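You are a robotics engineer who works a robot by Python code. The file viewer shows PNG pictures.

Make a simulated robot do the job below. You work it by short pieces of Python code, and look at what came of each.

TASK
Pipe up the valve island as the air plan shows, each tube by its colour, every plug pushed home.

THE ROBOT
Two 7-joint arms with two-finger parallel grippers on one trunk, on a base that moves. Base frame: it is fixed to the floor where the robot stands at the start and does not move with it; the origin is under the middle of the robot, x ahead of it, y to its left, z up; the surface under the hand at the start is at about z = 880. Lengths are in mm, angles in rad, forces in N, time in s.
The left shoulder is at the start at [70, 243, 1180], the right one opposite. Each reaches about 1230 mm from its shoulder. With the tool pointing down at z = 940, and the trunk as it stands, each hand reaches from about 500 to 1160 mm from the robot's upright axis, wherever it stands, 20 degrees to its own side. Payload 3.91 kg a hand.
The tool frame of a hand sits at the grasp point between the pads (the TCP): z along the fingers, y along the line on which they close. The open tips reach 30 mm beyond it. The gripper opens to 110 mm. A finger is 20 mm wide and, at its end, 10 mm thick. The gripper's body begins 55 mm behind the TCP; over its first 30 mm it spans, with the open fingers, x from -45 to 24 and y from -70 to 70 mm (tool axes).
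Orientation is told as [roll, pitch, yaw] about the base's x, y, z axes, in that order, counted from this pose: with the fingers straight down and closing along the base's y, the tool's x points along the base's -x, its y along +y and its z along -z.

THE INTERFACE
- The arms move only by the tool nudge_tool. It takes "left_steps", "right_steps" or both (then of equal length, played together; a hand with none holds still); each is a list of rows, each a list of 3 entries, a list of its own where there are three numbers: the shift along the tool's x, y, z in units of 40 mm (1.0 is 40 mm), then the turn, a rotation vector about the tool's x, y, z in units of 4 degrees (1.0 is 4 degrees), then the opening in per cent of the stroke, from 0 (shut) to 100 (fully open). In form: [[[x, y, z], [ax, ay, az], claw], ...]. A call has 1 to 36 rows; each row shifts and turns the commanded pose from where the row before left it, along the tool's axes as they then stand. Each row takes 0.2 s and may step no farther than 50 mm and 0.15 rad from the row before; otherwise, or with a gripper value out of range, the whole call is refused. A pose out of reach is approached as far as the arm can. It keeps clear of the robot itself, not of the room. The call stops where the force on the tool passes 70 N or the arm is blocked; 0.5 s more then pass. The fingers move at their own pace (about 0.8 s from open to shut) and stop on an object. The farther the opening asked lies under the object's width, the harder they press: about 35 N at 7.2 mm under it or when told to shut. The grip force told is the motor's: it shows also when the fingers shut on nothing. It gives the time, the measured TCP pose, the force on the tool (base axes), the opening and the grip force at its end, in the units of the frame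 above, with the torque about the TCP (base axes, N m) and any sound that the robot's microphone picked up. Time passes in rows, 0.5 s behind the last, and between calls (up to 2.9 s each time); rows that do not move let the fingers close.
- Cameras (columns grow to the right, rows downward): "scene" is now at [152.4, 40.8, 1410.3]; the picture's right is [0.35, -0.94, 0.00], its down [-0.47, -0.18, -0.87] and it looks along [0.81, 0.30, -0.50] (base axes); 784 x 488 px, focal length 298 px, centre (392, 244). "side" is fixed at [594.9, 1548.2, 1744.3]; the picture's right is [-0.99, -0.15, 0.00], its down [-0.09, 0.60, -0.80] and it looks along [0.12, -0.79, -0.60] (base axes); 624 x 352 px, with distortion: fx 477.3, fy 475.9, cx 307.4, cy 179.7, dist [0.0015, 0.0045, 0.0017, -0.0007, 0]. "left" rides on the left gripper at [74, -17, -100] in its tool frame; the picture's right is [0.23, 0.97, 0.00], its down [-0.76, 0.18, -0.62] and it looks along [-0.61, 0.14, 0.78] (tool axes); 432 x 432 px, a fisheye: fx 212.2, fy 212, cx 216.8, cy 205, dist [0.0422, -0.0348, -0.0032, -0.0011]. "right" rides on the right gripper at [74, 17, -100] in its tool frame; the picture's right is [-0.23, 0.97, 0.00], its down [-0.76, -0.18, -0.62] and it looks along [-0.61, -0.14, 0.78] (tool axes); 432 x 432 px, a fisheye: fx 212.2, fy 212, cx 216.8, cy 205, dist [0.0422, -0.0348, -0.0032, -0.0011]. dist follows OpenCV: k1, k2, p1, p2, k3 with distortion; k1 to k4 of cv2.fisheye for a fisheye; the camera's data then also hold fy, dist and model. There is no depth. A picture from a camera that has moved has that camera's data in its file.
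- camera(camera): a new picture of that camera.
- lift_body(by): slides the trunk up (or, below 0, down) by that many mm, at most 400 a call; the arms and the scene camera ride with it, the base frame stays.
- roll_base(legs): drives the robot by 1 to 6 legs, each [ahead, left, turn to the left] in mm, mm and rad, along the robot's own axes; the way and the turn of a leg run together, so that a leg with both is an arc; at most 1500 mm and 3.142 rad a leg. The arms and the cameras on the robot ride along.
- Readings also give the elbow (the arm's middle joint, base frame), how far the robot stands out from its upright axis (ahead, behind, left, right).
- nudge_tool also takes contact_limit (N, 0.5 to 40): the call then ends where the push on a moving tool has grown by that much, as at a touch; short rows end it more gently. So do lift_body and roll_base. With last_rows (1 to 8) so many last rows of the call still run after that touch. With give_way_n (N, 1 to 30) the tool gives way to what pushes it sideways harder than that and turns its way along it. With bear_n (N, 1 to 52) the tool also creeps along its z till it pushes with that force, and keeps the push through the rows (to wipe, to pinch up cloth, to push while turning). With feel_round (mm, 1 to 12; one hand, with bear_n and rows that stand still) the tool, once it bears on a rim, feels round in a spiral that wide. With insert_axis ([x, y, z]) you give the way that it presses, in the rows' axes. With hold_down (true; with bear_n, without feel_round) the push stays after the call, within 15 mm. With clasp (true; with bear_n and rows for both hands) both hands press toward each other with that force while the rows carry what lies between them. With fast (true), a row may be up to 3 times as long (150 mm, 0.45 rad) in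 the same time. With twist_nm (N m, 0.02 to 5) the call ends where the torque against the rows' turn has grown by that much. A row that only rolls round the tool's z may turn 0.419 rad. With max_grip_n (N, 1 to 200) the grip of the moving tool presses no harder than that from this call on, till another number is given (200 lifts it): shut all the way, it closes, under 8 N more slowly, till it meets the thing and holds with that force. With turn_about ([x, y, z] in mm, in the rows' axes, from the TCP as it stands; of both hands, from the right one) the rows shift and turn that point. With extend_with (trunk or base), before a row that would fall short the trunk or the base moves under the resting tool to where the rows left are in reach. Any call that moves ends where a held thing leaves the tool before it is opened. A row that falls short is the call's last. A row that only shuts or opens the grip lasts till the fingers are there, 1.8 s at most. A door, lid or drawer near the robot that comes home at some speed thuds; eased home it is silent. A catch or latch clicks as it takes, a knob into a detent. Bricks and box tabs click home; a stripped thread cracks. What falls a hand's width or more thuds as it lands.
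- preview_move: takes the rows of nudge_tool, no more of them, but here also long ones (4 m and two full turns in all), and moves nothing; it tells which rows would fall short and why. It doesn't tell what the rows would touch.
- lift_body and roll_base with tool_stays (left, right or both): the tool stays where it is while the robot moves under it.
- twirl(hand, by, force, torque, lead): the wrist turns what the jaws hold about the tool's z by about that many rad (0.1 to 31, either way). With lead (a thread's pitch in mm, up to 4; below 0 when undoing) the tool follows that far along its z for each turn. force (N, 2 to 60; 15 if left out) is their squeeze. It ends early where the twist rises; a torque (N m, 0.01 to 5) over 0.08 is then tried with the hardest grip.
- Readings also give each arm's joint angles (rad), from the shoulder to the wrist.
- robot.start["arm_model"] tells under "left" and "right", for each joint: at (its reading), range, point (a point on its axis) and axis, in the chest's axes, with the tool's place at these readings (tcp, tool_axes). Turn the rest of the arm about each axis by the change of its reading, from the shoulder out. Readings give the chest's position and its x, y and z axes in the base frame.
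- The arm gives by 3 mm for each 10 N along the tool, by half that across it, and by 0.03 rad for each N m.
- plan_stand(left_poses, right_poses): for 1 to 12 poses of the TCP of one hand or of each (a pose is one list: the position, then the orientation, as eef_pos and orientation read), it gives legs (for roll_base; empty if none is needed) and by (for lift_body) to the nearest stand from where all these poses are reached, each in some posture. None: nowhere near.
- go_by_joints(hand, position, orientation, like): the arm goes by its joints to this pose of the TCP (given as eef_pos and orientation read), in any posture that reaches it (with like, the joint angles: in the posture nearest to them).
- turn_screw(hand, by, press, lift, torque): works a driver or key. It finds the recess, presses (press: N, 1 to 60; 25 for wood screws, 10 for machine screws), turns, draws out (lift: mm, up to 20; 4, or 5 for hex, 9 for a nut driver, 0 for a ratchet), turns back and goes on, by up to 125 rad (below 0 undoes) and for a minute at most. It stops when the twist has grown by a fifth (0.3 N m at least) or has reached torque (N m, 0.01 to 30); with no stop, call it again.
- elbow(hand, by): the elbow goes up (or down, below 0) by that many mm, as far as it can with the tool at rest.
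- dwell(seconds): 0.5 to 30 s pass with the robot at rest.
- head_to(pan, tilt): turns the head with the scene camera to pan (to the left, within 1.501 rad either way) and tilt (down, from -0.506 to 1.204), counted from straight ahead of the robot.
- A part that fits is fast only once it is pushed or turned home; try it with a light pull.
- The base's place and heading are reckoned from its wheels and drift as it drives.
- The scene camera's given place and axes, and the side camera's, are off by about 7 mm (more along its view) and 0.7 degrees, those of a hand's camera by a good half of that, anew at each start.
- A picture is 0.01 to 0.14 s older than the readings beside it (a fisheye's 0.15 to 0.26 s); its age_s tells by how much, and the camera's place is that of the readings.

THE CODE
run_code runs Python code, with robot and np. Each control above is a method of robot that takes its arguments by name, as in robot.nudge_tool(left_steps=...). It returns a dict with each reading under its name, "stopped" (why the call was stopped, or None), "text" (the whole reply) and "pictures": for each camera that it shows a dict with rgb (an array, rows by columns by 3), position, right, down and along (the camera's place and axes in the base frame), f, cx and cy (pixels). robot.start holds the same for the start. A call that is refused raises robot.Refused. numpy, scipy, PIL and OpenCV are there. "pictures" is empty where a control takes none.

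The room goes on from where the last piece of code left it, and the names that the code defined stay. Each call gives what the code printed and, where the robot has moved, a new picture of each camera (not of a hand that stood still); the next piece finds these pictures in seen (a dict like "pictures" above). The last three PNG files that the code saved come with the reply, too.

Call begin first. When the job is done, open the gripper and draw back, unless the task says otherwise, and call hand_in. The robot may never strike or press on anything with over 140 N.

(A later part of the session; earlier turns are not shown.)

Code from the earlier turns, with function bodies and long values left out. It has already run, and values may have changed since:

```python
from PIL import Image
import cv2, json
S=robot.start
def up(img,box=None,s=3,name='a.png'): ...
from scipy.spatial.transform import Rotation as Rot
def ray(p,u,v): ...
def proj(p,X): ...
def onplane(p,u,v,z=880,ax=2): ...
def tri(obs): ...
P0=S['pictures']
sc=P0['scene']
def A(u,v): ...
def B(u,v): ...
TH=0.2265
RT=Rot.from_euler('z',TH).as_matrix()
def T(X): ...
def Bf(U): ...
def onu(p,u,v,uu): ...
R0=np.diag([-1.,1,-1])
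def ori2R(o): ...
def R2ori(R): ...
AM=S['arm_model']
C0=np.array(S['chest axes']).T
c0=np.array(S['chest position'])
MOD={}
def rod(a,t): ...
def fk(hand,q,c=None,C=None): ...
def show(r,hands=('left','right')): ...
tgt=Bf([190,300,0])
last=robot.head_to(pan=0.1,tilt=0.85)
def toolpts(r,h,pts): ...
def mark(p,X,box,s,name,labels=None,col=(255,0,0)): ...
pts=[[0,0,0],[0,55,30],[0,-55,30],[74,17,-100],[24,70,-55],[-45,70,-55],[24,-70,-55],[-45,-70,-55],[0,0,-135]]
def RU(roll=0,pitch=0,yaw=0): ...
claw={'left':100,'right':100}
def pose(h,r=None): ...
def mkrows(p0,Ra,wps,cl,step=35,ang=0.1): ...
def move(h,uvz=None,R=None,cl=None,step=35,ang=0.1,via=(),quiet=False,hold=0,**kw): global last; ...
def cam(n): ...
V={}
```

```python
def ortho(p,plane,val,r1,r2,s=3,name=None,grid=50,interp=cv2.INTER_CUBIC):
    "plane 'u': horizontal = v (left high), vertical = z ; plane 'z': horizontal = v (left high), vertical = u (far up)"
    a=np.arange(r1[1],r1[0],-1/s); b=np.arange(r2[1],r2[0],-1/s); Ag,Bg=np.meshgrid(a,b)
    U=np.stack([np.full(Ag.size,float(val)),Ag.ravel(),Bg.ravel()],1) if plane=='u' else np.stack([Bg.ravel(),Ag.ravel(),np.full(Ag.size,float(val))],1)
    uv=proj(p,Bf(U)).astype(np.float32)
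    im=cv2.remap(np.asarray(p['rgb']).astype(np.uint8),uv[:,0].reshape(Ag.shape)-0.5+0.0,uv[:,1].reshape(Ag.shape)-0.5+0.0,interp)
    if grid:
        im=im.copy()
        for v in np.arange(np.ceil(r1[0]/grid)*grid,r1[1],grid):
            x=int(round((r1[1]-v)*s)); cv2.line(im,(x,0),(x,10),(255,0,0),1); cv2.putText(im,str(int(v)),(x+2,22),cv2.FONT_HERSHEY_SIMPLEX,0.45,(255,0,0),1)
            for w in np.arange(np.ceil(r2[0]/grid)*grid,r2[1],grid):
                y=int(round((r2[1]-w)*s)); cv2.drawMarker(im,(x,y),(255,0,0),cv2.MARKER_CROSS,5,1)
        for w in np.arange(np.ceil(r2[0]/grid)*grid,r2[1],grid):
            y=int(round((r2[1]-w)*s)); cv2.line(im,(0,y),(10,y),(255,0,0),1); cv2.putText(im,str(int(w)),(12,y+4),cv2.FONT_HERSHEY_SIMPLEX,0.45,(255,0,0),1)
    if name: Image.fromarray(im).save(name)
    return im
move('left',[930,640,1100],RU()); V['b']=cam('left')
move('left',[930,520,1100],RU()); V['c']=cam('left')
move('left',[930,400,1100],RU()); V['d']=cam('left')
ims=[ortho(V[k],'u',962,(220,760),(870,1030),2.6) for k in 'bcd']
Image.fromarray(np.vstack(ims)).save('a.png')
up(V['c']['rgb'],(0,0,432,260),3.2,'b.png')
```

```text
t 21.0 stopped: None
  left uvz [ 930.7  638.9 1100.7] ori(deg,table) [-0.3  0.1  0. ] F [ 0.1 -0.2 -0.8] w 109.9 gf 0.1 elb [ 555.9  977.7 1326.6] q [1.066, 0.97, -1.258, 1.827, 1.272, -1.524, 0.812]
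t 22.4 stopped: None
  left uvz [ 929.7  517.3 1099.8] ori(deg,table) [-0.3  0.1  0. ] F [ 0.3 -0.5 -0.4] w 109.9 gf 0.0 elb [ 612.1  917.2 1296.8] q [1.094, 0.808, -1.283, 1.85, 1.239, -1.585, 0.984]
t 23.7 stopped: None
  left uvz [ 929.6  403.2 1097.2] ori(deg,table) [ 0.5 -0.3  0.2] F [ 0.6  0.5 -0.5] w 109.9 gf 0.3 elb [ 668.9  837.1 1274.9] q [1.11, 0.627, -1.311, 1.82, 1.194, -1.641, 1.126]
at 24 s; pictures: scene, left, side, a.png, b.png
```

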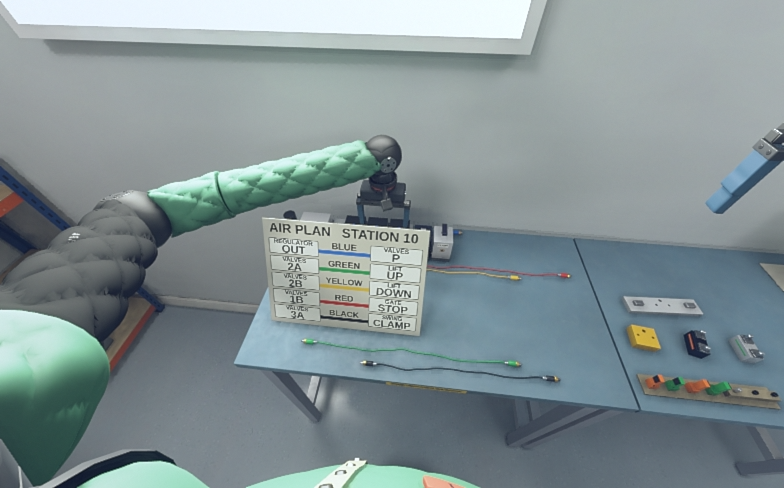

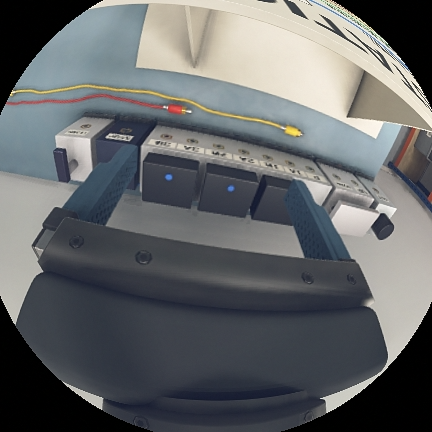

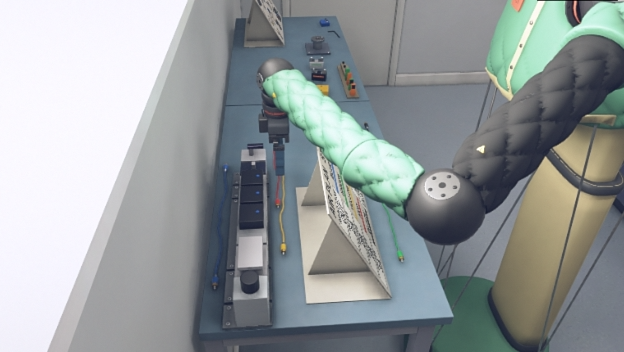

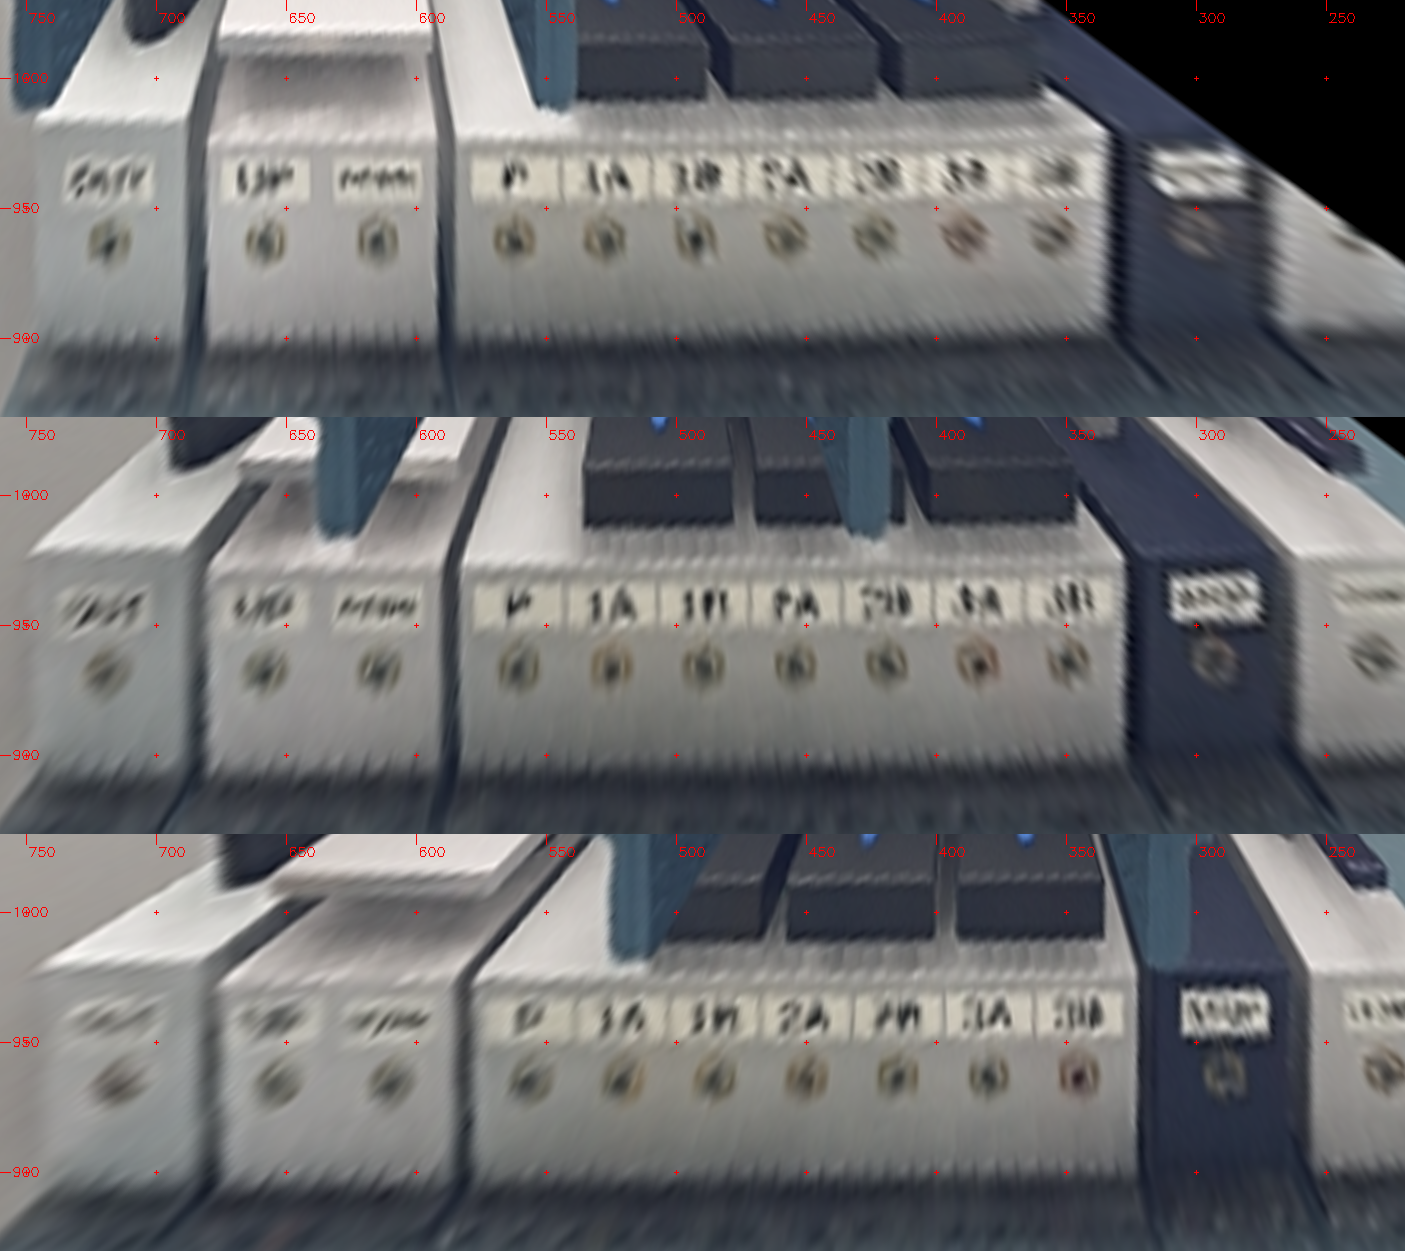

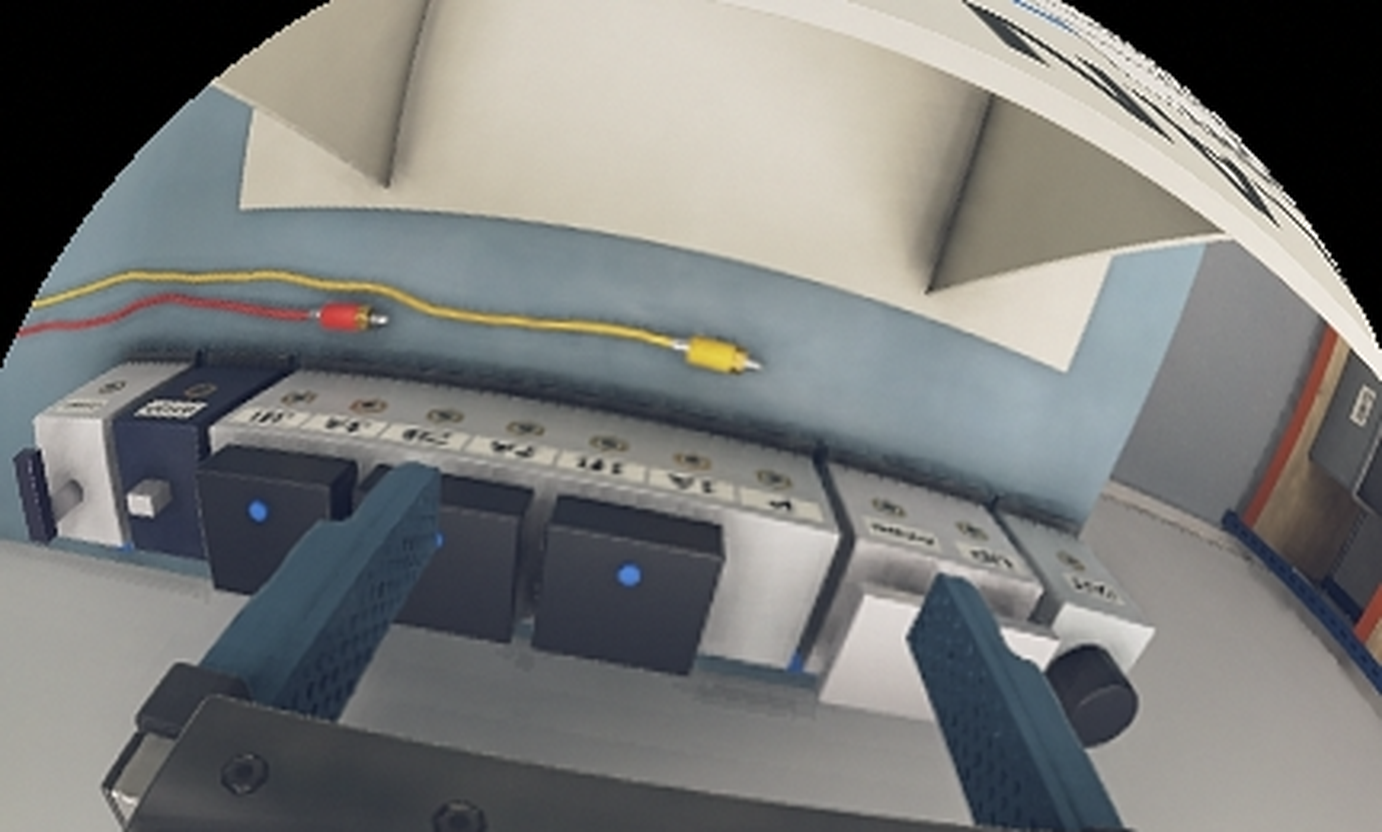

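```python
up(V['b']['rgb'],(0,0,432,260),3.2,'a.png')
up(V['d']['rgb'],(0,0,432,260),3.2,'b.png')
```

```text
at 24 s; pictures: a.png, b.png
```

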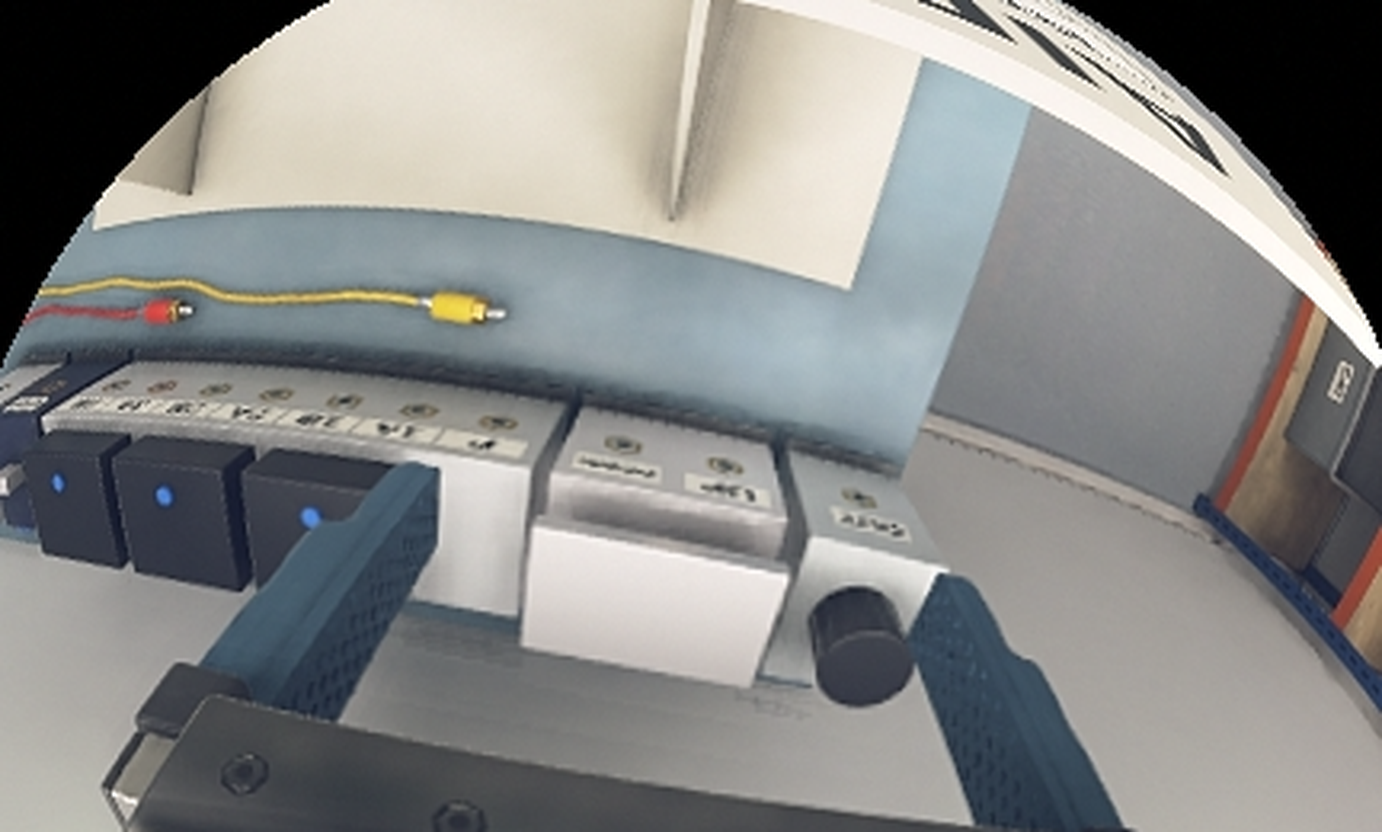

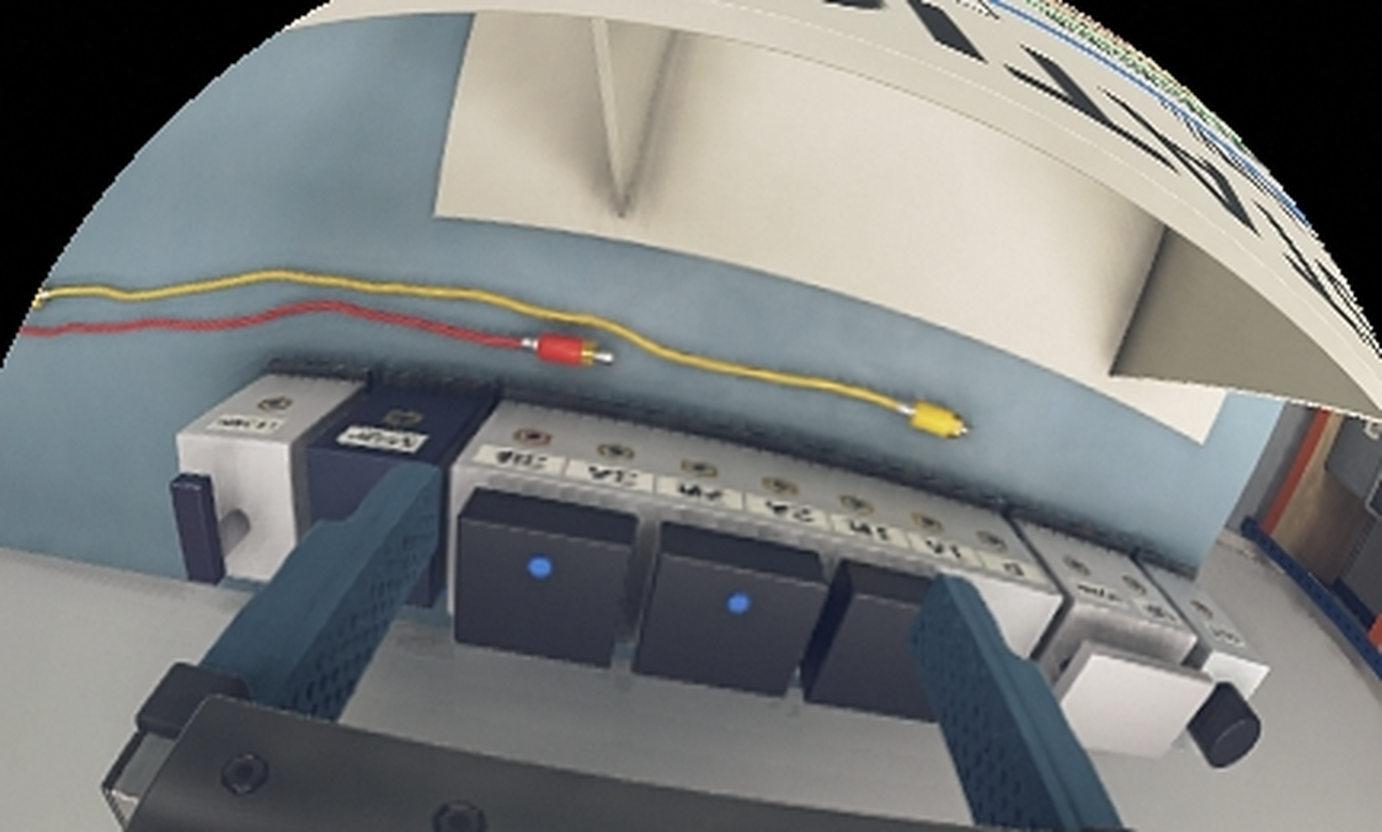

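```python
def O(k,u,v,s=3.2): return (V[k],u/s,v/s)
feat={
'base R':[O('b',94,230),O('c',240,208),O('d',435,216)],
'base L':[O('b',850,289),O('c',1066,371),O('d',1203,443)],
'rib R foot':[O('b',191,194),O('c',388,187),O('d',623,217)],
'rib L foot':[O('b',672,219),O('c',929,293),O('d',1112,375)],
'P':[O('b',497,422),O('c',772,479),O('d',992,540)],
'1B':[O('b',344,401),O('c',609,442),O('d',854,504)],
'3A':[O('b',163,387),O('c',370,405),O('d',616,451)],
'3B':[O('b',118,386),O('c',298,398),O('d',532,436)],
'DOWN':[O('b',623,443),O('c',888,508),O('d',1075,565)],
'UP':[O('b',725,466),O('c',971,529),O('d',1134,585)],
'OUT':[O('b',857,496),O('c',1069,560),O('d',1203,608)],
'STOP':[O('b',53,388),O('c',201,390),O('d',403,417)],
'CLAMP':[O('c',113,386),O('d',275,404)],
'led3':[O('b',57,483),O('c',258,510),O('d',540,566)],
'led1':[O('b',311,517),O('c',629,575)],
'led2':[O('b',164,495),O('d',738,603)],
'coil3 FL':[O('b',99,455),O('c',331,486),O('d',632,540)],
'valve top FL':[O('b',533,467),O('c',838,533),O('d',1060,597)],
'lift plate FL':[O('b',787,572),O('c',1057,637),O('d',1213,680)],
'lift plate FR':[O('b',534,529),O('c',862,595),O('d',1093,650)],
'knob':[O('b',865,668),O('c',1098,712),O('d',1232,741)],
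'reg FL':[O('b',950,572),O('c',1153,626),O('d',1269,666)],
'clamp FR':[O('c',35,417),O('d',177,435)],
'clamp bar':[O('c',24,452),O('d',187,485)],
'yel tip':[O('b',506,314),O('c',760,366),O('d',971,431)],
'yel rear':[O('b',420,301),O('c',676,344),O('d',900,408)],
'red tip':[O('b',192,310),O('c',387,320),O('d',612,357)],
'red rear':[O('b',138,313),O('c',312,315),O('d',522,343)],
'card TL':[O('a',795,176,2.5),B(595,495),A(100,56)],
}
for k,o in feat.items():
    X,e=tri(o); print(k,T(X),e)
```

```text
base R [882.3 276.1 881.9] [0.9, 1.4, 0.5]
base L [881.1 698.3 882.1] [0.9, 1.0, 0.3]
rib R foot [871.6 360.7 882.5] [0.4, 0.9, 0.6]
rib L foot [870.5 613.4 884.2] [0.7, 1.0, 0.3]
P [964.5 559.9 928.9] [0.8, 0.8, 0.4]
1B [965.3 487.6 927.1] [1.1, 1.8, 0.8]
3A [965.6 379.9 927.6] [1.1, 1.2, 0.4]
3B [966.5 343.  926.2] [0.9, 0.6, 0.3]
DOWN [964.6 614.8 927.5] [0.7, 1.2, 0.7]
UP [964.4 659.1 927.8] [1.1, 1.5, 0.5]
OUT [962.9 718.6 930.3] [0.7, 0.7, 0.1]
STOP [965.9 286.  929. ] [1.6, 1.3, 0.7]
CLAMP [966.5 219.9 926.4] [0.6, 0.6]
led3 [985.  362.2 997.1] [1.2, 1.1, 0.5]
led1 [983.4 507.3 999.1] [0.7, 0.7]
led2 [985.2 433.6 996.8] [0.4, 0.4]
coil3 FL [971.9 392.4 992. ] [1.3, 1.2, 1.4]
valve top FL [965.9 583.8 965.6] [0.6, 1.2, 0.6]
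lift plate FL [972.4 681.9 993.8] [1.2, 1.0, 0.7]
lift plate FR [973.7 591.4 995.3] [1.9, 0.5, 1.5]
knob [1000.2  721.5 1003. ] [1.7, 1.6, 0.2]
reg FL [965.3 752.5 973.2] [2.6, 1.7, 0.9]
clamp FR [968.1 190.  965.1] [0.7, 0.7]
clamp bar [ 969.6  222.4 1001. ] [1.6, 1.6]
yel tip [927.2 547.9 885.2] [0.7, 0.6, 0.2]
yel rear [925.8 506.7 888.2] [0.8, 1.6, 0.9]
red tip [936.4 368.9 886.6] [0.9, 1.1, 0.5]
red rear [936.7 327.2 888.1] [1.2, 1.6, 0.7]
card TL [ 838.   696.5 1147.2] [1.5, 1.8, 1.7]
at 24 s; pictures: none, as the robot has not moved
```

```python
print('skirt',T(onplane(*O('b',1000,440),z=0)),T(onplane(*O('b',1150,503),z=0)),T(onplane(*O('c',1160,502),z=0)),T(onplane(*O('a',800,332,2.5),z=0)))
print('table back',T(onplane(*O('a',615,458,2.5))),T(onplane(*O('a',20,370,2.5))),T(onplane(*O('d',100,567))),T(onplane(*O('b',480,626))))
sc2=seen['scene']
print('wb corner',[T(x) if i==0 else x for i,x in enumerate(tri([(sc,408,56),(sc2,528,54)]))])
# IK
def ik(h,p,R,q0,c=None,C=None,it=60,elb=None):
    q=np.array(q0,float); rng=MOD[h]['rng']
    for _ in range(it):
        t,Rt,pts,axs=fk(h,q,c,C)
        e=np.r_[(p-t)/300,Rot.from_matrix(R@Rt.T).as_rotvec()]
        J=np.vstack([np.cross(axs,t-pts).T/300,axs.T])
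        if np.linalg.norm(e)<1e-4: break
        dq=J.T@np.linalg.solve(J@J.T+1e-4*np.eye(6),e)
        n=np.abs(dq).max()
        if n>0.3: dq*=0.3/n
        q=np.clip(q+dq,rng[:,0]+0.01,rng[:,1]-0.01)
    return q,np.linalg.norm(e)
def cardpts():
    P=[]
    for v in np.linspace(274,698,44):
        for t in np.linspace(0,1,16): P.append([686+t*152,v,882+t*265])
    for v in (361,613):
        for t in np.linspace(0,1,25): P.append([871-41*t,v,883+242*t])
    return np.array(P)
CP=cardpts()
def segd(P,a,b):
    d=b-a; t=np.clip((P-a)@d/(d@d),0,1); return np.linalg.norm(P-a-t[:,None]*d,axis=1).min()
def clear(h,q,c=None,C=None):
    t,Rt,pts,axs=fk(h,q,c,C); U=T(pts)
    return min(segd(CP,U[3],U[4])-55,segd(CP,U[4],U[5])-48,segd(CP,U[1],U[3])-70),U[3]
def sweep(h,p,R,q0,c=None,C=None):
    "walk the self motion both ways"
    q,e=ik(h,p,R,q0,c,C,200)
    if e>1e-3: return []
    out=[q]; rng=MOD[h]['rng']
    for sg in (1,-1):
        qq=q.copy(); prev=None; L=[]
        for _ in range(120):
            t,Rt,pts,axs=fk(h,qq,c,C); J=np.vstack([np.cross(axs,t-pts).T/300,axs.T]); n=np.linalg.svd(J)[2][-1]
            if prev is None: n=n*sg*np.sign(n[2]+1e-9)
            elif n@prev<0: n=-n
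            prev=n; qn=qq+0.08*n
            if (qn<rng[:,0]+0.02).any() or (qn>rng[:,1]-0.02).any(): break
            qq,e=ik(h,p,R,qn,c,C,10); L.append(qq)
        out=out+L if sg==1 else L[::-1]+out
    return out
q0=np.array(last['right_joint angles']); q0[6]+=np.pi
for ub,vb in [(270,450),(270,350)]:
    c=Bf([ub,vb,1490])
    for v in (220,450,719):
        L=sweep('right',Bf([930,v,951]),RU(0,0,180),q0,c,RT)
        print(ub,vb,v)
        for q in L[::6]:
            cl,e=clear('right',q,c,RT)
            if cl>-10: print('   ',round(cl),e,np.round(q,2).tolist())
```

```text
skirt [1129.5 1290.8    0. ] [1136.6 1715.4    0. ] [1119.9 1620.6    0. ] [1106.1 1405.     0. ]
table back [1112.7  754.8  880. ] [1121.2   17.5  880. ] [1118.5   18.9  880. ] [1114.7  547.4  880. ]
wb corner [array([1114.5,   89. , 1446.4]), [3.7, 3.7]]
270 450 220
    59 [ 800.1  -75.1 1525.1] [1.71, 0.59, -2.52, 1.85, -1.72, 0.71, 1.27]
    59 [ 754.  -137.8 1444.7] [1.51, 0.75, -2.21, 1.85, -1.84, 0.94, 1.2]
    59 [ 707.8 -169.1 1365.4] [1.27, 0.83, -1.88, 1.85, -1.94, 1.13, 1.13]
    59 [ 663.2 -177.2 1289.4] [1.01, 0.86, -1.54, 1.85, -2.04, 1.3, 1.05]
    58 [ 618.1 -165.1 1213.5] [0.75, 0.82, -1.2, 1.85, -2.15, 1.47, 0.95]
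    57 [ 571.3 -129.3 1135.4] [0.52, 0.72, -0.88, 1.85, -2.29, 1.63, 0.83]
    52 [ 525.7  -63.8 1060.4] [0.34, 0.56, -0.59, 1.85, -2.47, 1.79, 0.66]
    44 [ 489.1   28.8 1001.5] [0.23, 0.36, -0.35, 1.85, -2.7, 1.92, 0.44]
270 450 450
    44 [ 876.   158.5 1545.5] [1.73, 0.13, -2.53, 1.74, -1.54, 0.63, 1.51]
    43 [ 862.6   70.8 1461.9] [1.56, 0.31, -2.27, 1.74, -1.72, 0.89, 1.49]
    38 [ 829.5   13.7 1366.1] [1.35, 0.43, -1.98, 1.74, -1.88, 1.13, 1.42]
    13 [ 782.8  -11.2 1269.7] [1.12, 0.48, -1.67, 1.74, -2.03, 1.35, 1.33]
270 450 719
    43 [ 841.1  409.  1525. ] [1.7, -0.34, -2.52, 1.36, -1.08, 0.66, 1.39]
    43 [ 863.5  341.7 1464.4] [1.57, -0.2, -2.31, 1.36, -1.39, 0.86, 1.49]
    43 [ 864.2  283.8 1380.6] [1.4, -0.08, -2.05, 1.36, -1.66, 1.08, 1.5]
    35 [ 839.6  248.3 1286.8] [1.2, -0.01, -1.78, 1.36, -1.9, 1.3, 1.45]
270 350 220
    59 [ 846.5  -76.9 1536.5] [1.72, 0.39, -2.53, 1.83, -1.67, 0.67, 1.42]
    59 [ 811.6 -154.8 1452.2] [1.54, 0.56, -2.24, 1.83, -1.81, 0.92, 1.36]
    59 [ 767.6 -198.7 1363.5] [1.31, 0.67, -1.93, 1.83, -1.93, 1.14, 1.28]
    59 [ 719.5 -213.7 1277.1] [1.06, 0.7, -1.6, 1.83, -2.05, 1.33, 1.19]
    59 [ 668.2 -203.7 1193.4] [0.81, 0.68, -1.28, 1.83, -2.18, 1.51, 1.08]
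    58 [ 613.8 -167.1 1112.9] [0.58, 0.59, -0.97, 1.83, -2.34, 1.68, 0.94]
    55 [ 559.5 -101.5 1041.9] [0.4, 0.44, -0.69, 1.83, -2.54, 1.83, 0.76]
    48 [512.3 -11.  991. ] [0.27, 0.25, -0.45, 1.83, -2.78, 1.95, 0.53]
270 350 450
    44 [ 875.1  163.  1548.6] [1.73, -0.06, -2.53, 1.63, -1.37, 0.6, 1.51]
    44 [ 879.8   76.8 1472. ] [1.58, 0.11, -2.29, 1.63, -1.61, 0.85, 1.54]
    42 [ 860.3   13.2 1376.6] [1.39, 0.24, -2.02, 1.63, -1.81, 1.1, 1.49]
    27 [ 820.4  -19.6 1276.6] [1.16, 0.3, -1.73, 1.63, -1.99, 1.33, 1.41]
    -7 [ 765.3  -21.1 1181.7] [0.93, 0.31, -1.44, 1.63, -2.18, 1.53, 1.3]
270 350 719
    41 [ 831.2  329.2 1440.3] [1.52, -0.37, -2.31, 1.13, -1.26, 0.91, 1.41]
    40 [ 837.5  282.6 1369.3] [1.37, -0.27, -2.06, 1.13, -1.57, 1.1, 1.45]
    30 [ 820.5  252.9 1288.4] [1.19, -0.2, -1.79, 1.13, -1.86, 1.29, 1.41]
at 24 s; pictures: none, as the robot has not moved
```

```python
move('left',[930,403,1250],RU())
move('left',[720,750,1380],RU())
b=T(list(last['robot x, y, heading'][:2])+[0]); print(b)
last=robot.roll_base(legs=[[270-b[0],430-b[1],0]]); show(last); print(last['robot x, y, heading'],last['trunk travel left (down, up)'])
last=robot.lift_body(by=15); show(last); print(T(last['chest position']))
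```

```text
t 25.3 stopped: None
  left uvz [ 927.3  401.8 1250.8] ori(deg,table) [ 0.   0.2 -0.4] F [0.2 0.5 0.2] w 109.9 gf 0.0 elb [ 694.2  839.8 1348.7] q [1.278, 0.632, -1.239, 1.876, 1.384, -1.78, 1.169]
t 29.0 stopped: None
  left uvz [ 718.   750.5 1381.4] ori(deg,table) [-0.1  0.   0.1] F [0.2 0.1 0.3] w 109.9 gf 0.1 elb [ 353.9 1082.6 1458. ] q [1.262, 1.443, -1.0, 2.269, 1.71, -1.792, 0.826]
[192.9 306.7   0. ]
t 31.0 stopped: None
  left uvz [ 798.9  878.5 1381.2] ori(deg,table) [-0.3  0.2  0.3] F [-0.2  0.4 -0.3] w 109.9 gf 0.2 elb [ 432.1 1205.9 1455.4] q [1.262, 1.443, -1.0, 2.269, 1.712, -1.792, 0.826]
  right uvz [ 733.    27.3 1452. ] ori(deg,table) [-0.3  0.   0.3] F [0.1 0.2 0.3] w 110.0 gf 0.0 elb [ 424.5 -346.6 1490.9] q [1.653, 1.484, -1.206, 2.391, -1.237, 1.862, -2.178]
[164.8, 478.6, 0.232] [-914.0, 26.0]
t 31.9 stopped: None
  left uvz [ 795.5  875.7 1396.5] ori(deg,table) [-0.2  0.   0.3] F [-0.4  0.4  0.4] w 109.9 gf 0.0 elb [ 431.5 1206.2 1471.3] q [1.211, 1.44, -0.951, 2.269, 1.705, -1.796, 0.826]
  right uvz [ 729.5   23.6 1466.1] ori(deg,table) [-0.1 -0.1  0.3] F [-0.9 -0.3 -0.3] w 110.0 gf 0.0 elb [ 426.  -347.  1506.7] q [1.623, 1.485, -1.183, 2.393, -1.243, 1.859, -2.18]
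[ 272.8  429.2 1485.8]
at 32 s; pictures: scene, right, left, side
```

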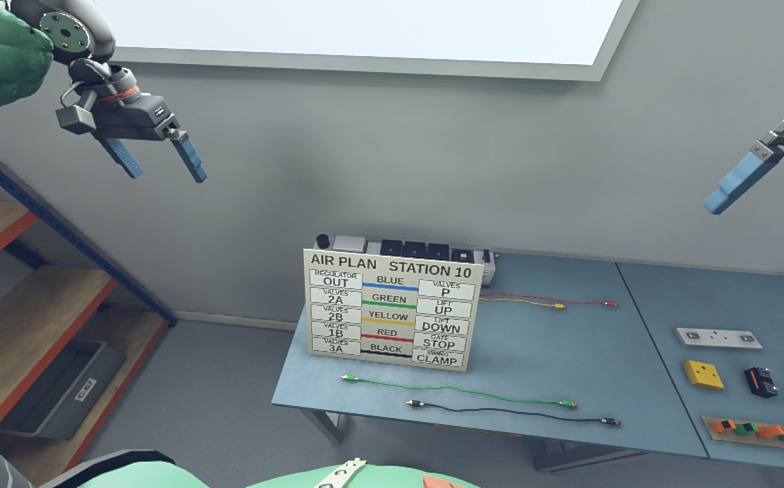

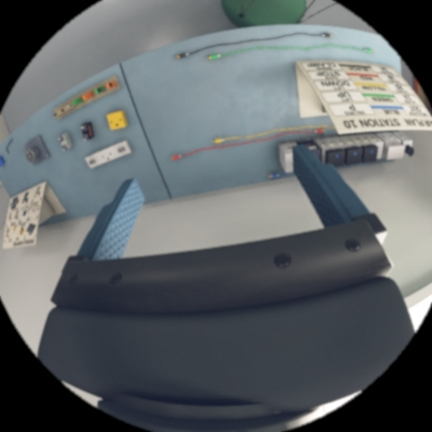

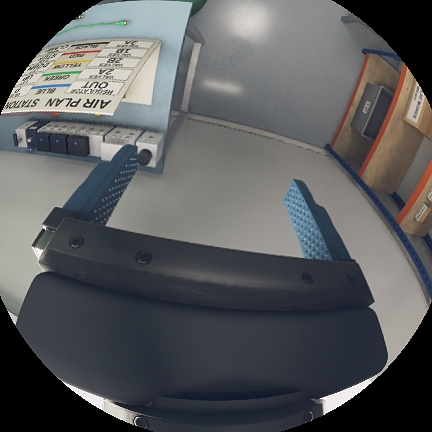

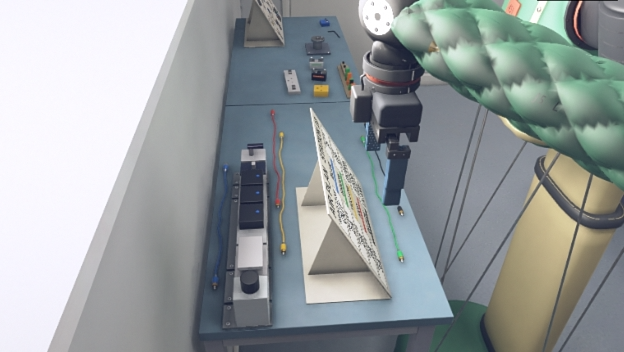

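```python
VL=[]
def snap(h,store):
    robot.dwell(seconds=0.5); p=cam(h); store.append(p); return p
move('left',[935,700,1250],RU(),quiet=True)
for uvz,yaw in [([935,700,1105],0),([935,560,1105],0),([935,420,1105],0),([935,300,1105],0),([950,420,1125],-45),([950,400,1125],-90),([950,560,1125],-90),([920,520,1200],-135),([900,480,1200],-180),([950,560,1150],-60),([950,560,1125],45),([950,580,1125],80)]:
    move('left',uvz,RU(0,0,yaw),ang=0.14); snap('left',VL)
    if last['stopped']: break
Image.fromarray(np.vstack([np.hstack([p['rgb'][:280] for p in VL[i:i+4]]) for i in (0,4,8)])).save('a.png')
```

```text
t 36.7 stopped: None
  left uvz [ 933.4  698.1 1105. ] ori(deg,table) [ 0.2 -0.1 -0.3] F [0.1 0.4 0.1] w 109.9 gf 0.0 elb [ 623.4 1095.8 1317.9] q [1.009, 0.963, -1.258, 2.012, 1.213, -1.555, 0.988]
t 38.5 stopped: None
  left uvz [ 935.6  562.3 1106.3] ori(deg,table) [ 0.3 -0.2 -0.2] F [-0.1  0.2  0. ] w 109.9 gf 0.0 elb [ 701.5 1011.6 1279. ] q [1.035, 0.735, -1.292, 1.99, 1.168, -1.641, 1.173]
t 40.4 stopped: None
  left uvz [ 934.8  419.6 1107.5] ori(deg,table) [-0.2  0.2  0. ] F [ 0.9  0.4 -0.3] w 109.9 gf 0.1 elb [ 769.2  899.5 1256.2] q [1.061, 0.489, -1.328, 1.897, 1.138, -1.689, 1.318]
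t 42.1 stopped: None
  left uvz [ 935.2  301.  1105.4] ori(deg,table) [-0.2  0.2  0.1] F [0.8 0.5 0.2] w 109.9 gf 0.1 elb [ 803.5  787.9 1244.3] q [1.072, 0.276, -1.351, 1.761, 1.105, -1.714, 1.388]
t 44.2 stopped: None
  left uvz [ 950.8  419.4 1123.7] ori(deg,table) [ -0.2   0.  -44.9] F [ 0.2 -0.9 -0.6] w 109.9 gf 0.0 elb [ 790.1  898.5 1298.9] q [1.166, 0.492, -1.414, 1.871, 1.215, -1.628, 0.545]
t 46.2 stopped: None
  left uvz [ 949.6  400.  1124.9] ori(deg,table) [  0.1   0.3 -90.2] F [ 0.  -1.2 -0.1] w 109.9 gf 0.1 elb [ 804.6  886.3 1326. ] q [1.236, 0.464, -1.496, 1.859, 1.253, -1.581, -0.202]
t 48.3 stopped: None
  left uvz [ 949.4  558.8 1124.9] ori(deg,table) [  0.2  -0.4 -90.2] F [ 0.4  0.8 -0.3] w 109.9 gf 0.1 elb [ 730.2 1014.3 1342.9] q [1.216, 0.744, -1.471, 1.969, 1.271, -1.531, -0.365]
t 50.3 stopped: None
  left uvz [ 919.9  519.6 1199.8] ori(deg,table) [   0.     0.1 -134.8] F [-0.6 -1.  -0.6] w 109.9 gf 0.1 elb [ 755.8  999.4 1391.5] q [1.333, 0.707, -1.484, 2.058, 1.372, -1.592, -1.023]
t 52.5 stopped: None
  left uvz [ 902.   481.5 1198.2] ori(deg,table) [  -0.2   -0.1 -179.8] F [-0.5  0.3 -0.3] w 109.9 gf 0.1 elb [ 777.1  969.3 1400.2] q [1.375, 0.646, -1.536, 2.073, 1.388, -1.573, -1.723]
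t 56.3 stopped: None
  left uvz [ 948.   558.5 1150.7] ori(deg,table) [  0.2   0.  -60. ] F [0.2 0.3 0.7] w 109.9 gf 0.0 elb [ 728.8 1015.8 1346.3] q [1.213, 0.745, -1.419, 1.99, 1.285, -1.587, 0.162]
t 59.9 stopped: None
  left uvz [ 950.2  558.9 1126.4] ori(deg,table) [ 0.2  0.4 45.2] F [ 0.9 -0.4 -0.7] w 109.9 gf 0.0 elb [ 708.8 1004.3 1281.7] q [1.047, 0.717, -1.257, 1.965, 1.194, -1.669, 1.944]
t 61.7 stopped: None
  left uvz [ 949.2  581.3 1125. ] ori(deg,table) [-0.4 -0.3 79.7] F [ 0.8 -0.7  1. ] w 109.9 gf 0.1 elb [ 692.2 1013.5 1270.1] q [0.998, 0.744, -1.199, 1.979, 1.162, -1.691, 2.513]
at 62 s; pictures: scene, left, side, a.png
```

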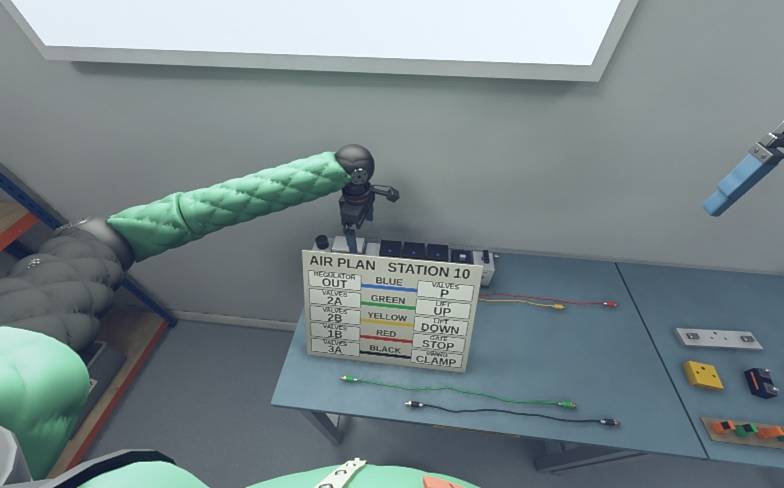

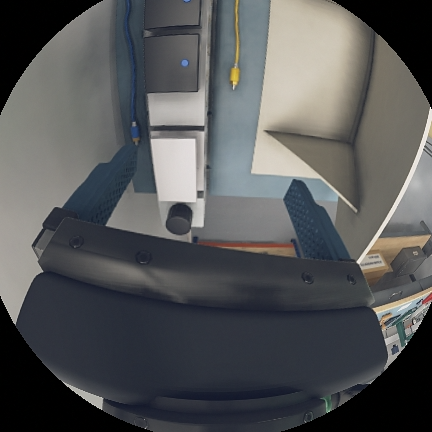

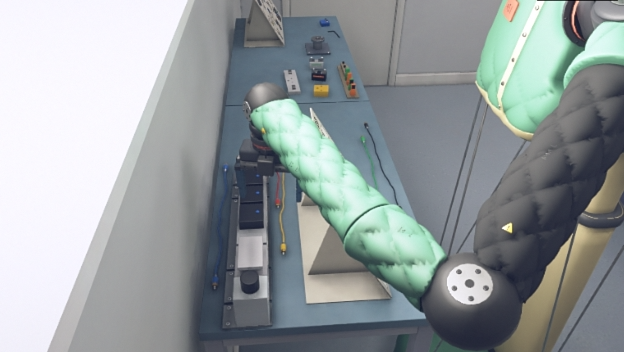

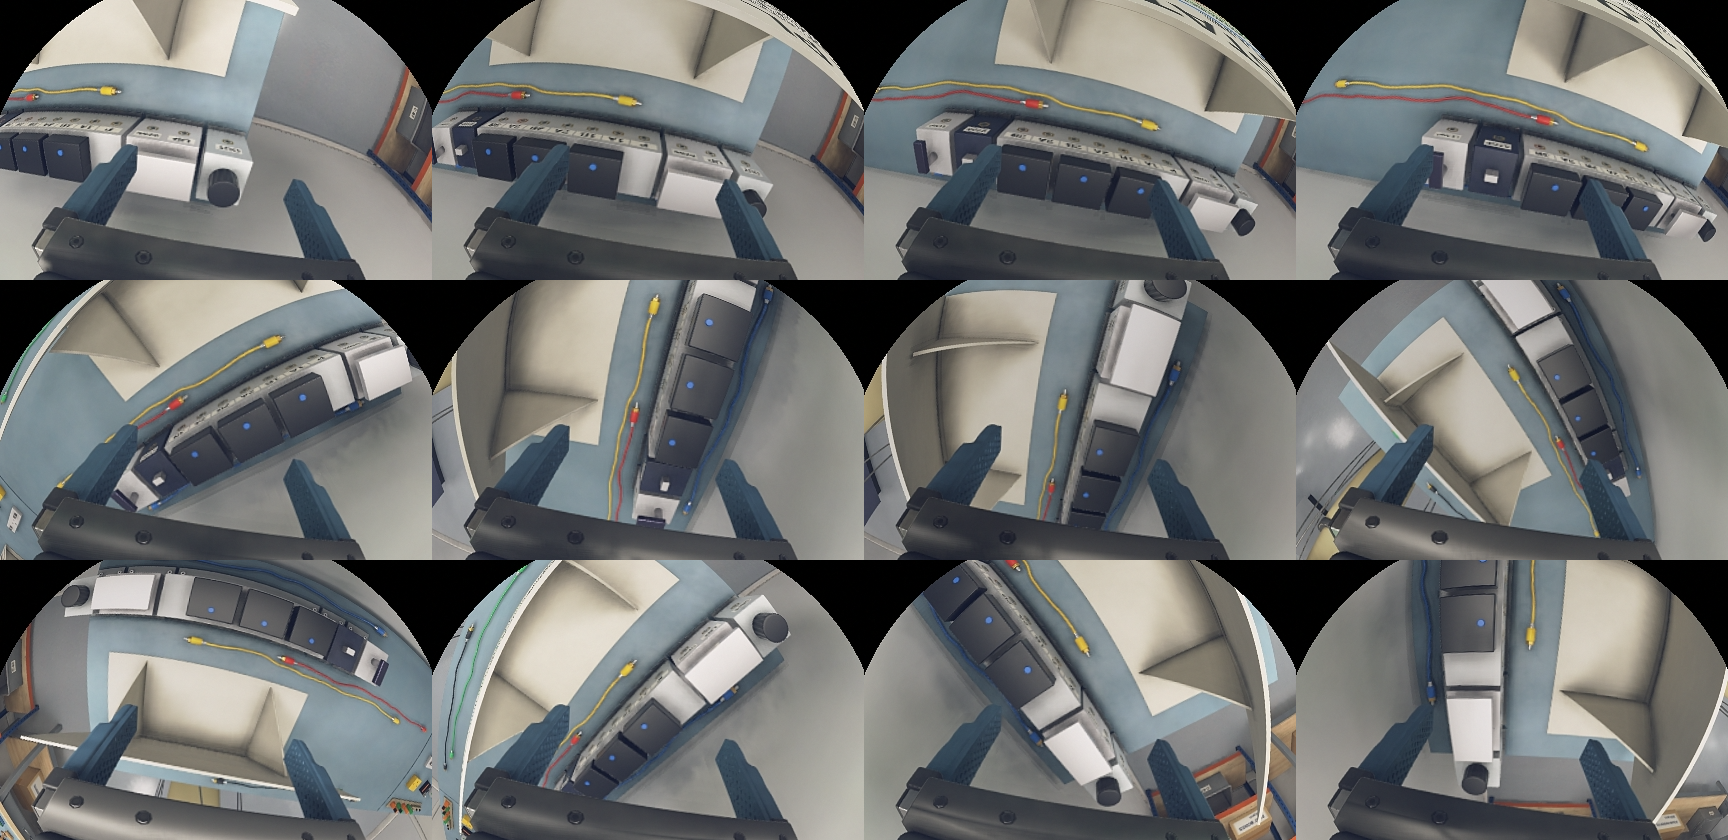

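```python
from scipy.optimize import least_squares
from scipy import ndimage as ndi
CAL={'left':np.zeros(6),'right':np.zeros(6)}
def corr(p,x):
    M=np.array([p['right'],p['down'],p['along']]).T
    M=Rot.from_matrix(M).as_matrix(); M2=M@Rot.from_rotvec(x[3:]).as_matrix()
    q=dict(p); q['position']=np.array(p['position'])+M@x[:3]; q['right'],q['down'],q['along']=M2.T; return q
def score(img,kind):
    f=np.asarray(img).astype(float); r,g,b=f[...,0],f[...,1],f[...,2]
    if kind=='led': return b-r-35+0.3*(b-120)
    if kind=='yellow': return (r+g)/2-b-50
    if kind=='red': return r-(g+b)/2-50
def blob(p,X,kind,rad=9,amax=200):
    u,v=proj(p,X)
    if not(6<u<426 and 6<v<426) or np.hypot(u-216,v-216)>222: return None
    s=score(p['rgb'],kind); x0=max(0,int(u-rad-6)); y0=max(0,int(v-rad-6)); w=s[y0:int(v+rad+7),x0:int(u+rad+7)]
    if w.max()<20: return None
    lab,n=ndi.label(w>w.max()*0.4); best=None
    for i in range(1,n+1):
        m=lab==i; ww=np.where(ndi.binary_dilation(m),np.maximum(w,0),0); cy,cx=ndi.center_of_mass(ww); cx+=x0+0.5; cy+=y0+0.5
        d=np.hypot(cx-u,cy-v)
        if d<rad and 3<=m.sum()<amax and (best is None or d<best[0]): best=(d,cx,cy)
    return None if best is None else best[1:]
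LED=Bf([[983.5,507,998],[985,434,997],[985,362,997]])
obsL=[]
for i,p in enumerate(VL):
    for j in range(3):
        b=blob(p,LED[j],'led',12)
        if b: obsL.append((i,j,b)); print(i,j,np.array(b)-proj(p,LED[j]),end=' | ')
    print()
def fit(views,obs,X0,x0=np.zeros(6),fixX=False):
    def res(z):
        X=X0 if fixX else z[6:].reshape(-1,3); cs=[corr(p,z[:6]) for p in views]
        return np.concatenate([(proj(cs[i],X[j])-b)/0.4 for i,j,b in obs]+[z[:3]/3,z[3:6]/0.006])
    r=least_squares(res,x0 if fixX else np.r_[x0,X0.ravel()],loss='soft_l1',x_scale='jac')
    cov=np.linalg.inv(r.jac.T@r.jac)
    return r.x[:6],(X0 if fixX else r.x[6:].reshape(-1,3)),r.fun[:-6].reshape(-1,2)*0.4,np.sqrt(np.diag(cov))
x,X,rs,sg=fit(VL,obsL,LED)
print(x[:3],np.degrees(x[3:]).round(2).tolist(),T(X),'rms',np.sqrt((rs**2).mean()),sg.round(4).tolist()); print(rs.T)
```

```text
0 0 [1.7 1. ] | 0 1 [1.5 0.5] | 
1 0 [0.7 1.4] | 1 1 [1.2 1.1] | 1 2 [1.1 1. ] | 
2 0 [-0.3  2. ] | 2 1 [0.5 1.7] | 2 2 [0.2 2. ] | 
3 0 [-0.8  1.2] | 3 2 [0.6 1.2] | 
4 0 [ 2.9 -0.9] | 4 1 [ 3.6 -2. ] | 4 2 [ 3.2 -1.8] | 
5 0 [ 2.7 -2. ] | 5 1 [ 2.2 -3.7] | 5 2 [ 2.3 -3.1] | 
6 0 [ 1.9 -3. ] | 6 1 [ 1.1 -2.3] | 
7 0 [ 0.8 -3.5] | 7 1 [ 0.3 -3. ] | 7 2 [ 0.8 -2.4] | 
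8 0 [-1.8 -3.1] | 8 1 [-2.8 -3. ] | 8 2 [-2.3 -3.4] | 
9 0 [ 2.1 -0.8] | 9 1 [ 1.2 -1.2] | 9 2 [ 0.9 -0.7] | 
10 0 [-1.2  1.2] | 10 1 [0.3 1.4] | 
11 0 [-1.5  0.9] | 
[0.4 1.9 1.3] [0.22, 0.16, -0.12] [[986.6 509.5 996.9]
 [987.1 437.6 997.1]
 [988.1 365.  996.2]] rms 0.5593684207463056 [0.7623, 2.3286, 2.8377, 0.0035, 0.0026, 0.0016, 0.2932, 0.2412, 3.6496, 0.4563, 0.3703, 3.7331, 0.3833, 0.3992, 3.6841]
[[-0.5 -0.7  0.4  0.4  0.2  0.4  1.2  1.1  0.2  0.1 -0.8 -0.7 -0.6 -0.   0.1  0.1  0.2  0.1 -0.4 -0.5 -0.4  0.   0.2  0.5 -0.   0.3  0.5 -0.3 -0.5
  -2.1]
 [-0.4 -0.3 -0.4 -0.4 -0.2 -0.8 -0.5 -0.6 -0.1  0.3  1.1  1.   1.3 -0.2 -0.1  0.3  0.5  0.3  0.1 -0.  -0.2 -0.3  0.   0.  -0.2  0.  -0.   0.6  0.7
   0. ]]
at 62 s; pictures: none, as the robot has not moved
```

```python
CAL['left']=x
move('left',[935,640,1200],RU(0,0,20),ang=0.14,quiet=True)
move('left',[900,850,1200],RU(0,0,0),quiet=True)
for uvz,o in [([900,850,1040],(0,0,0)),([890,840,1000],(0,-20,-25)),([890,840,1080],(-25,-10,-30))]:
    move('left',uvz,RU(*o)); print(clear('left',last['left_joint angles'])); snap('left',VL)
    if last['stopped']: break
Image.fromarray(np.hstack([cv2.resize(p['rgb'],None,fx=1.4,fy=1.4,interpolation=cv2.INTER_CUBIC) for p in VL[12:]])).save('a.png')
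```

```text
t 68.2 stopped: None
  left uvz [ 898.8  850.4 1042.9] ori(deg,table) [-0.1 -0.1 -0.1] F [-0.2 -1.   0.1] w 109.9 gf 0.0 elb [ 521.1 1165.  1357.6] q [0.916, 1.197, -1.292, 1.976, 1.218, -1.353, 0.771]
(np.float64(136.86995790488808), array([ 526.8, 1164.2, 1355.1]))
t 70.3 stopped: None
  left uvz [890.8 839.  997.8] ori(deg,table) [  0.1 -20.1 -25.2] F [ 0.   0.5 -0.6] w 109.9 gf 0.1 elb [ 476.8 1180.8 1359.2] q [0.796, 1.271, -1.318, 2.037, 0.977, -0.913, 0.44]
(np.float64(125.9041202958359), array([ 481.7, 1180.5, 1359.1]))
t 72.3 stopped: None
  left uvz [ 889.1  840.  1081.9] ori(deg,table) [-25.2  -9.8 -29.8] F [-0.6 -0.3 -0.3] w 109.9 gf 0.1 elb [ 488.6 1180.9 1380.1] q [0.93, 1.283, -1.269, 1.92, 1.749, -1.15, -0.075]
(np.float64(210.37013198368174), array([ 493.7, 1181.3, 1381.8]))
at 73 s; pictures: scene, left, side, a.png
```

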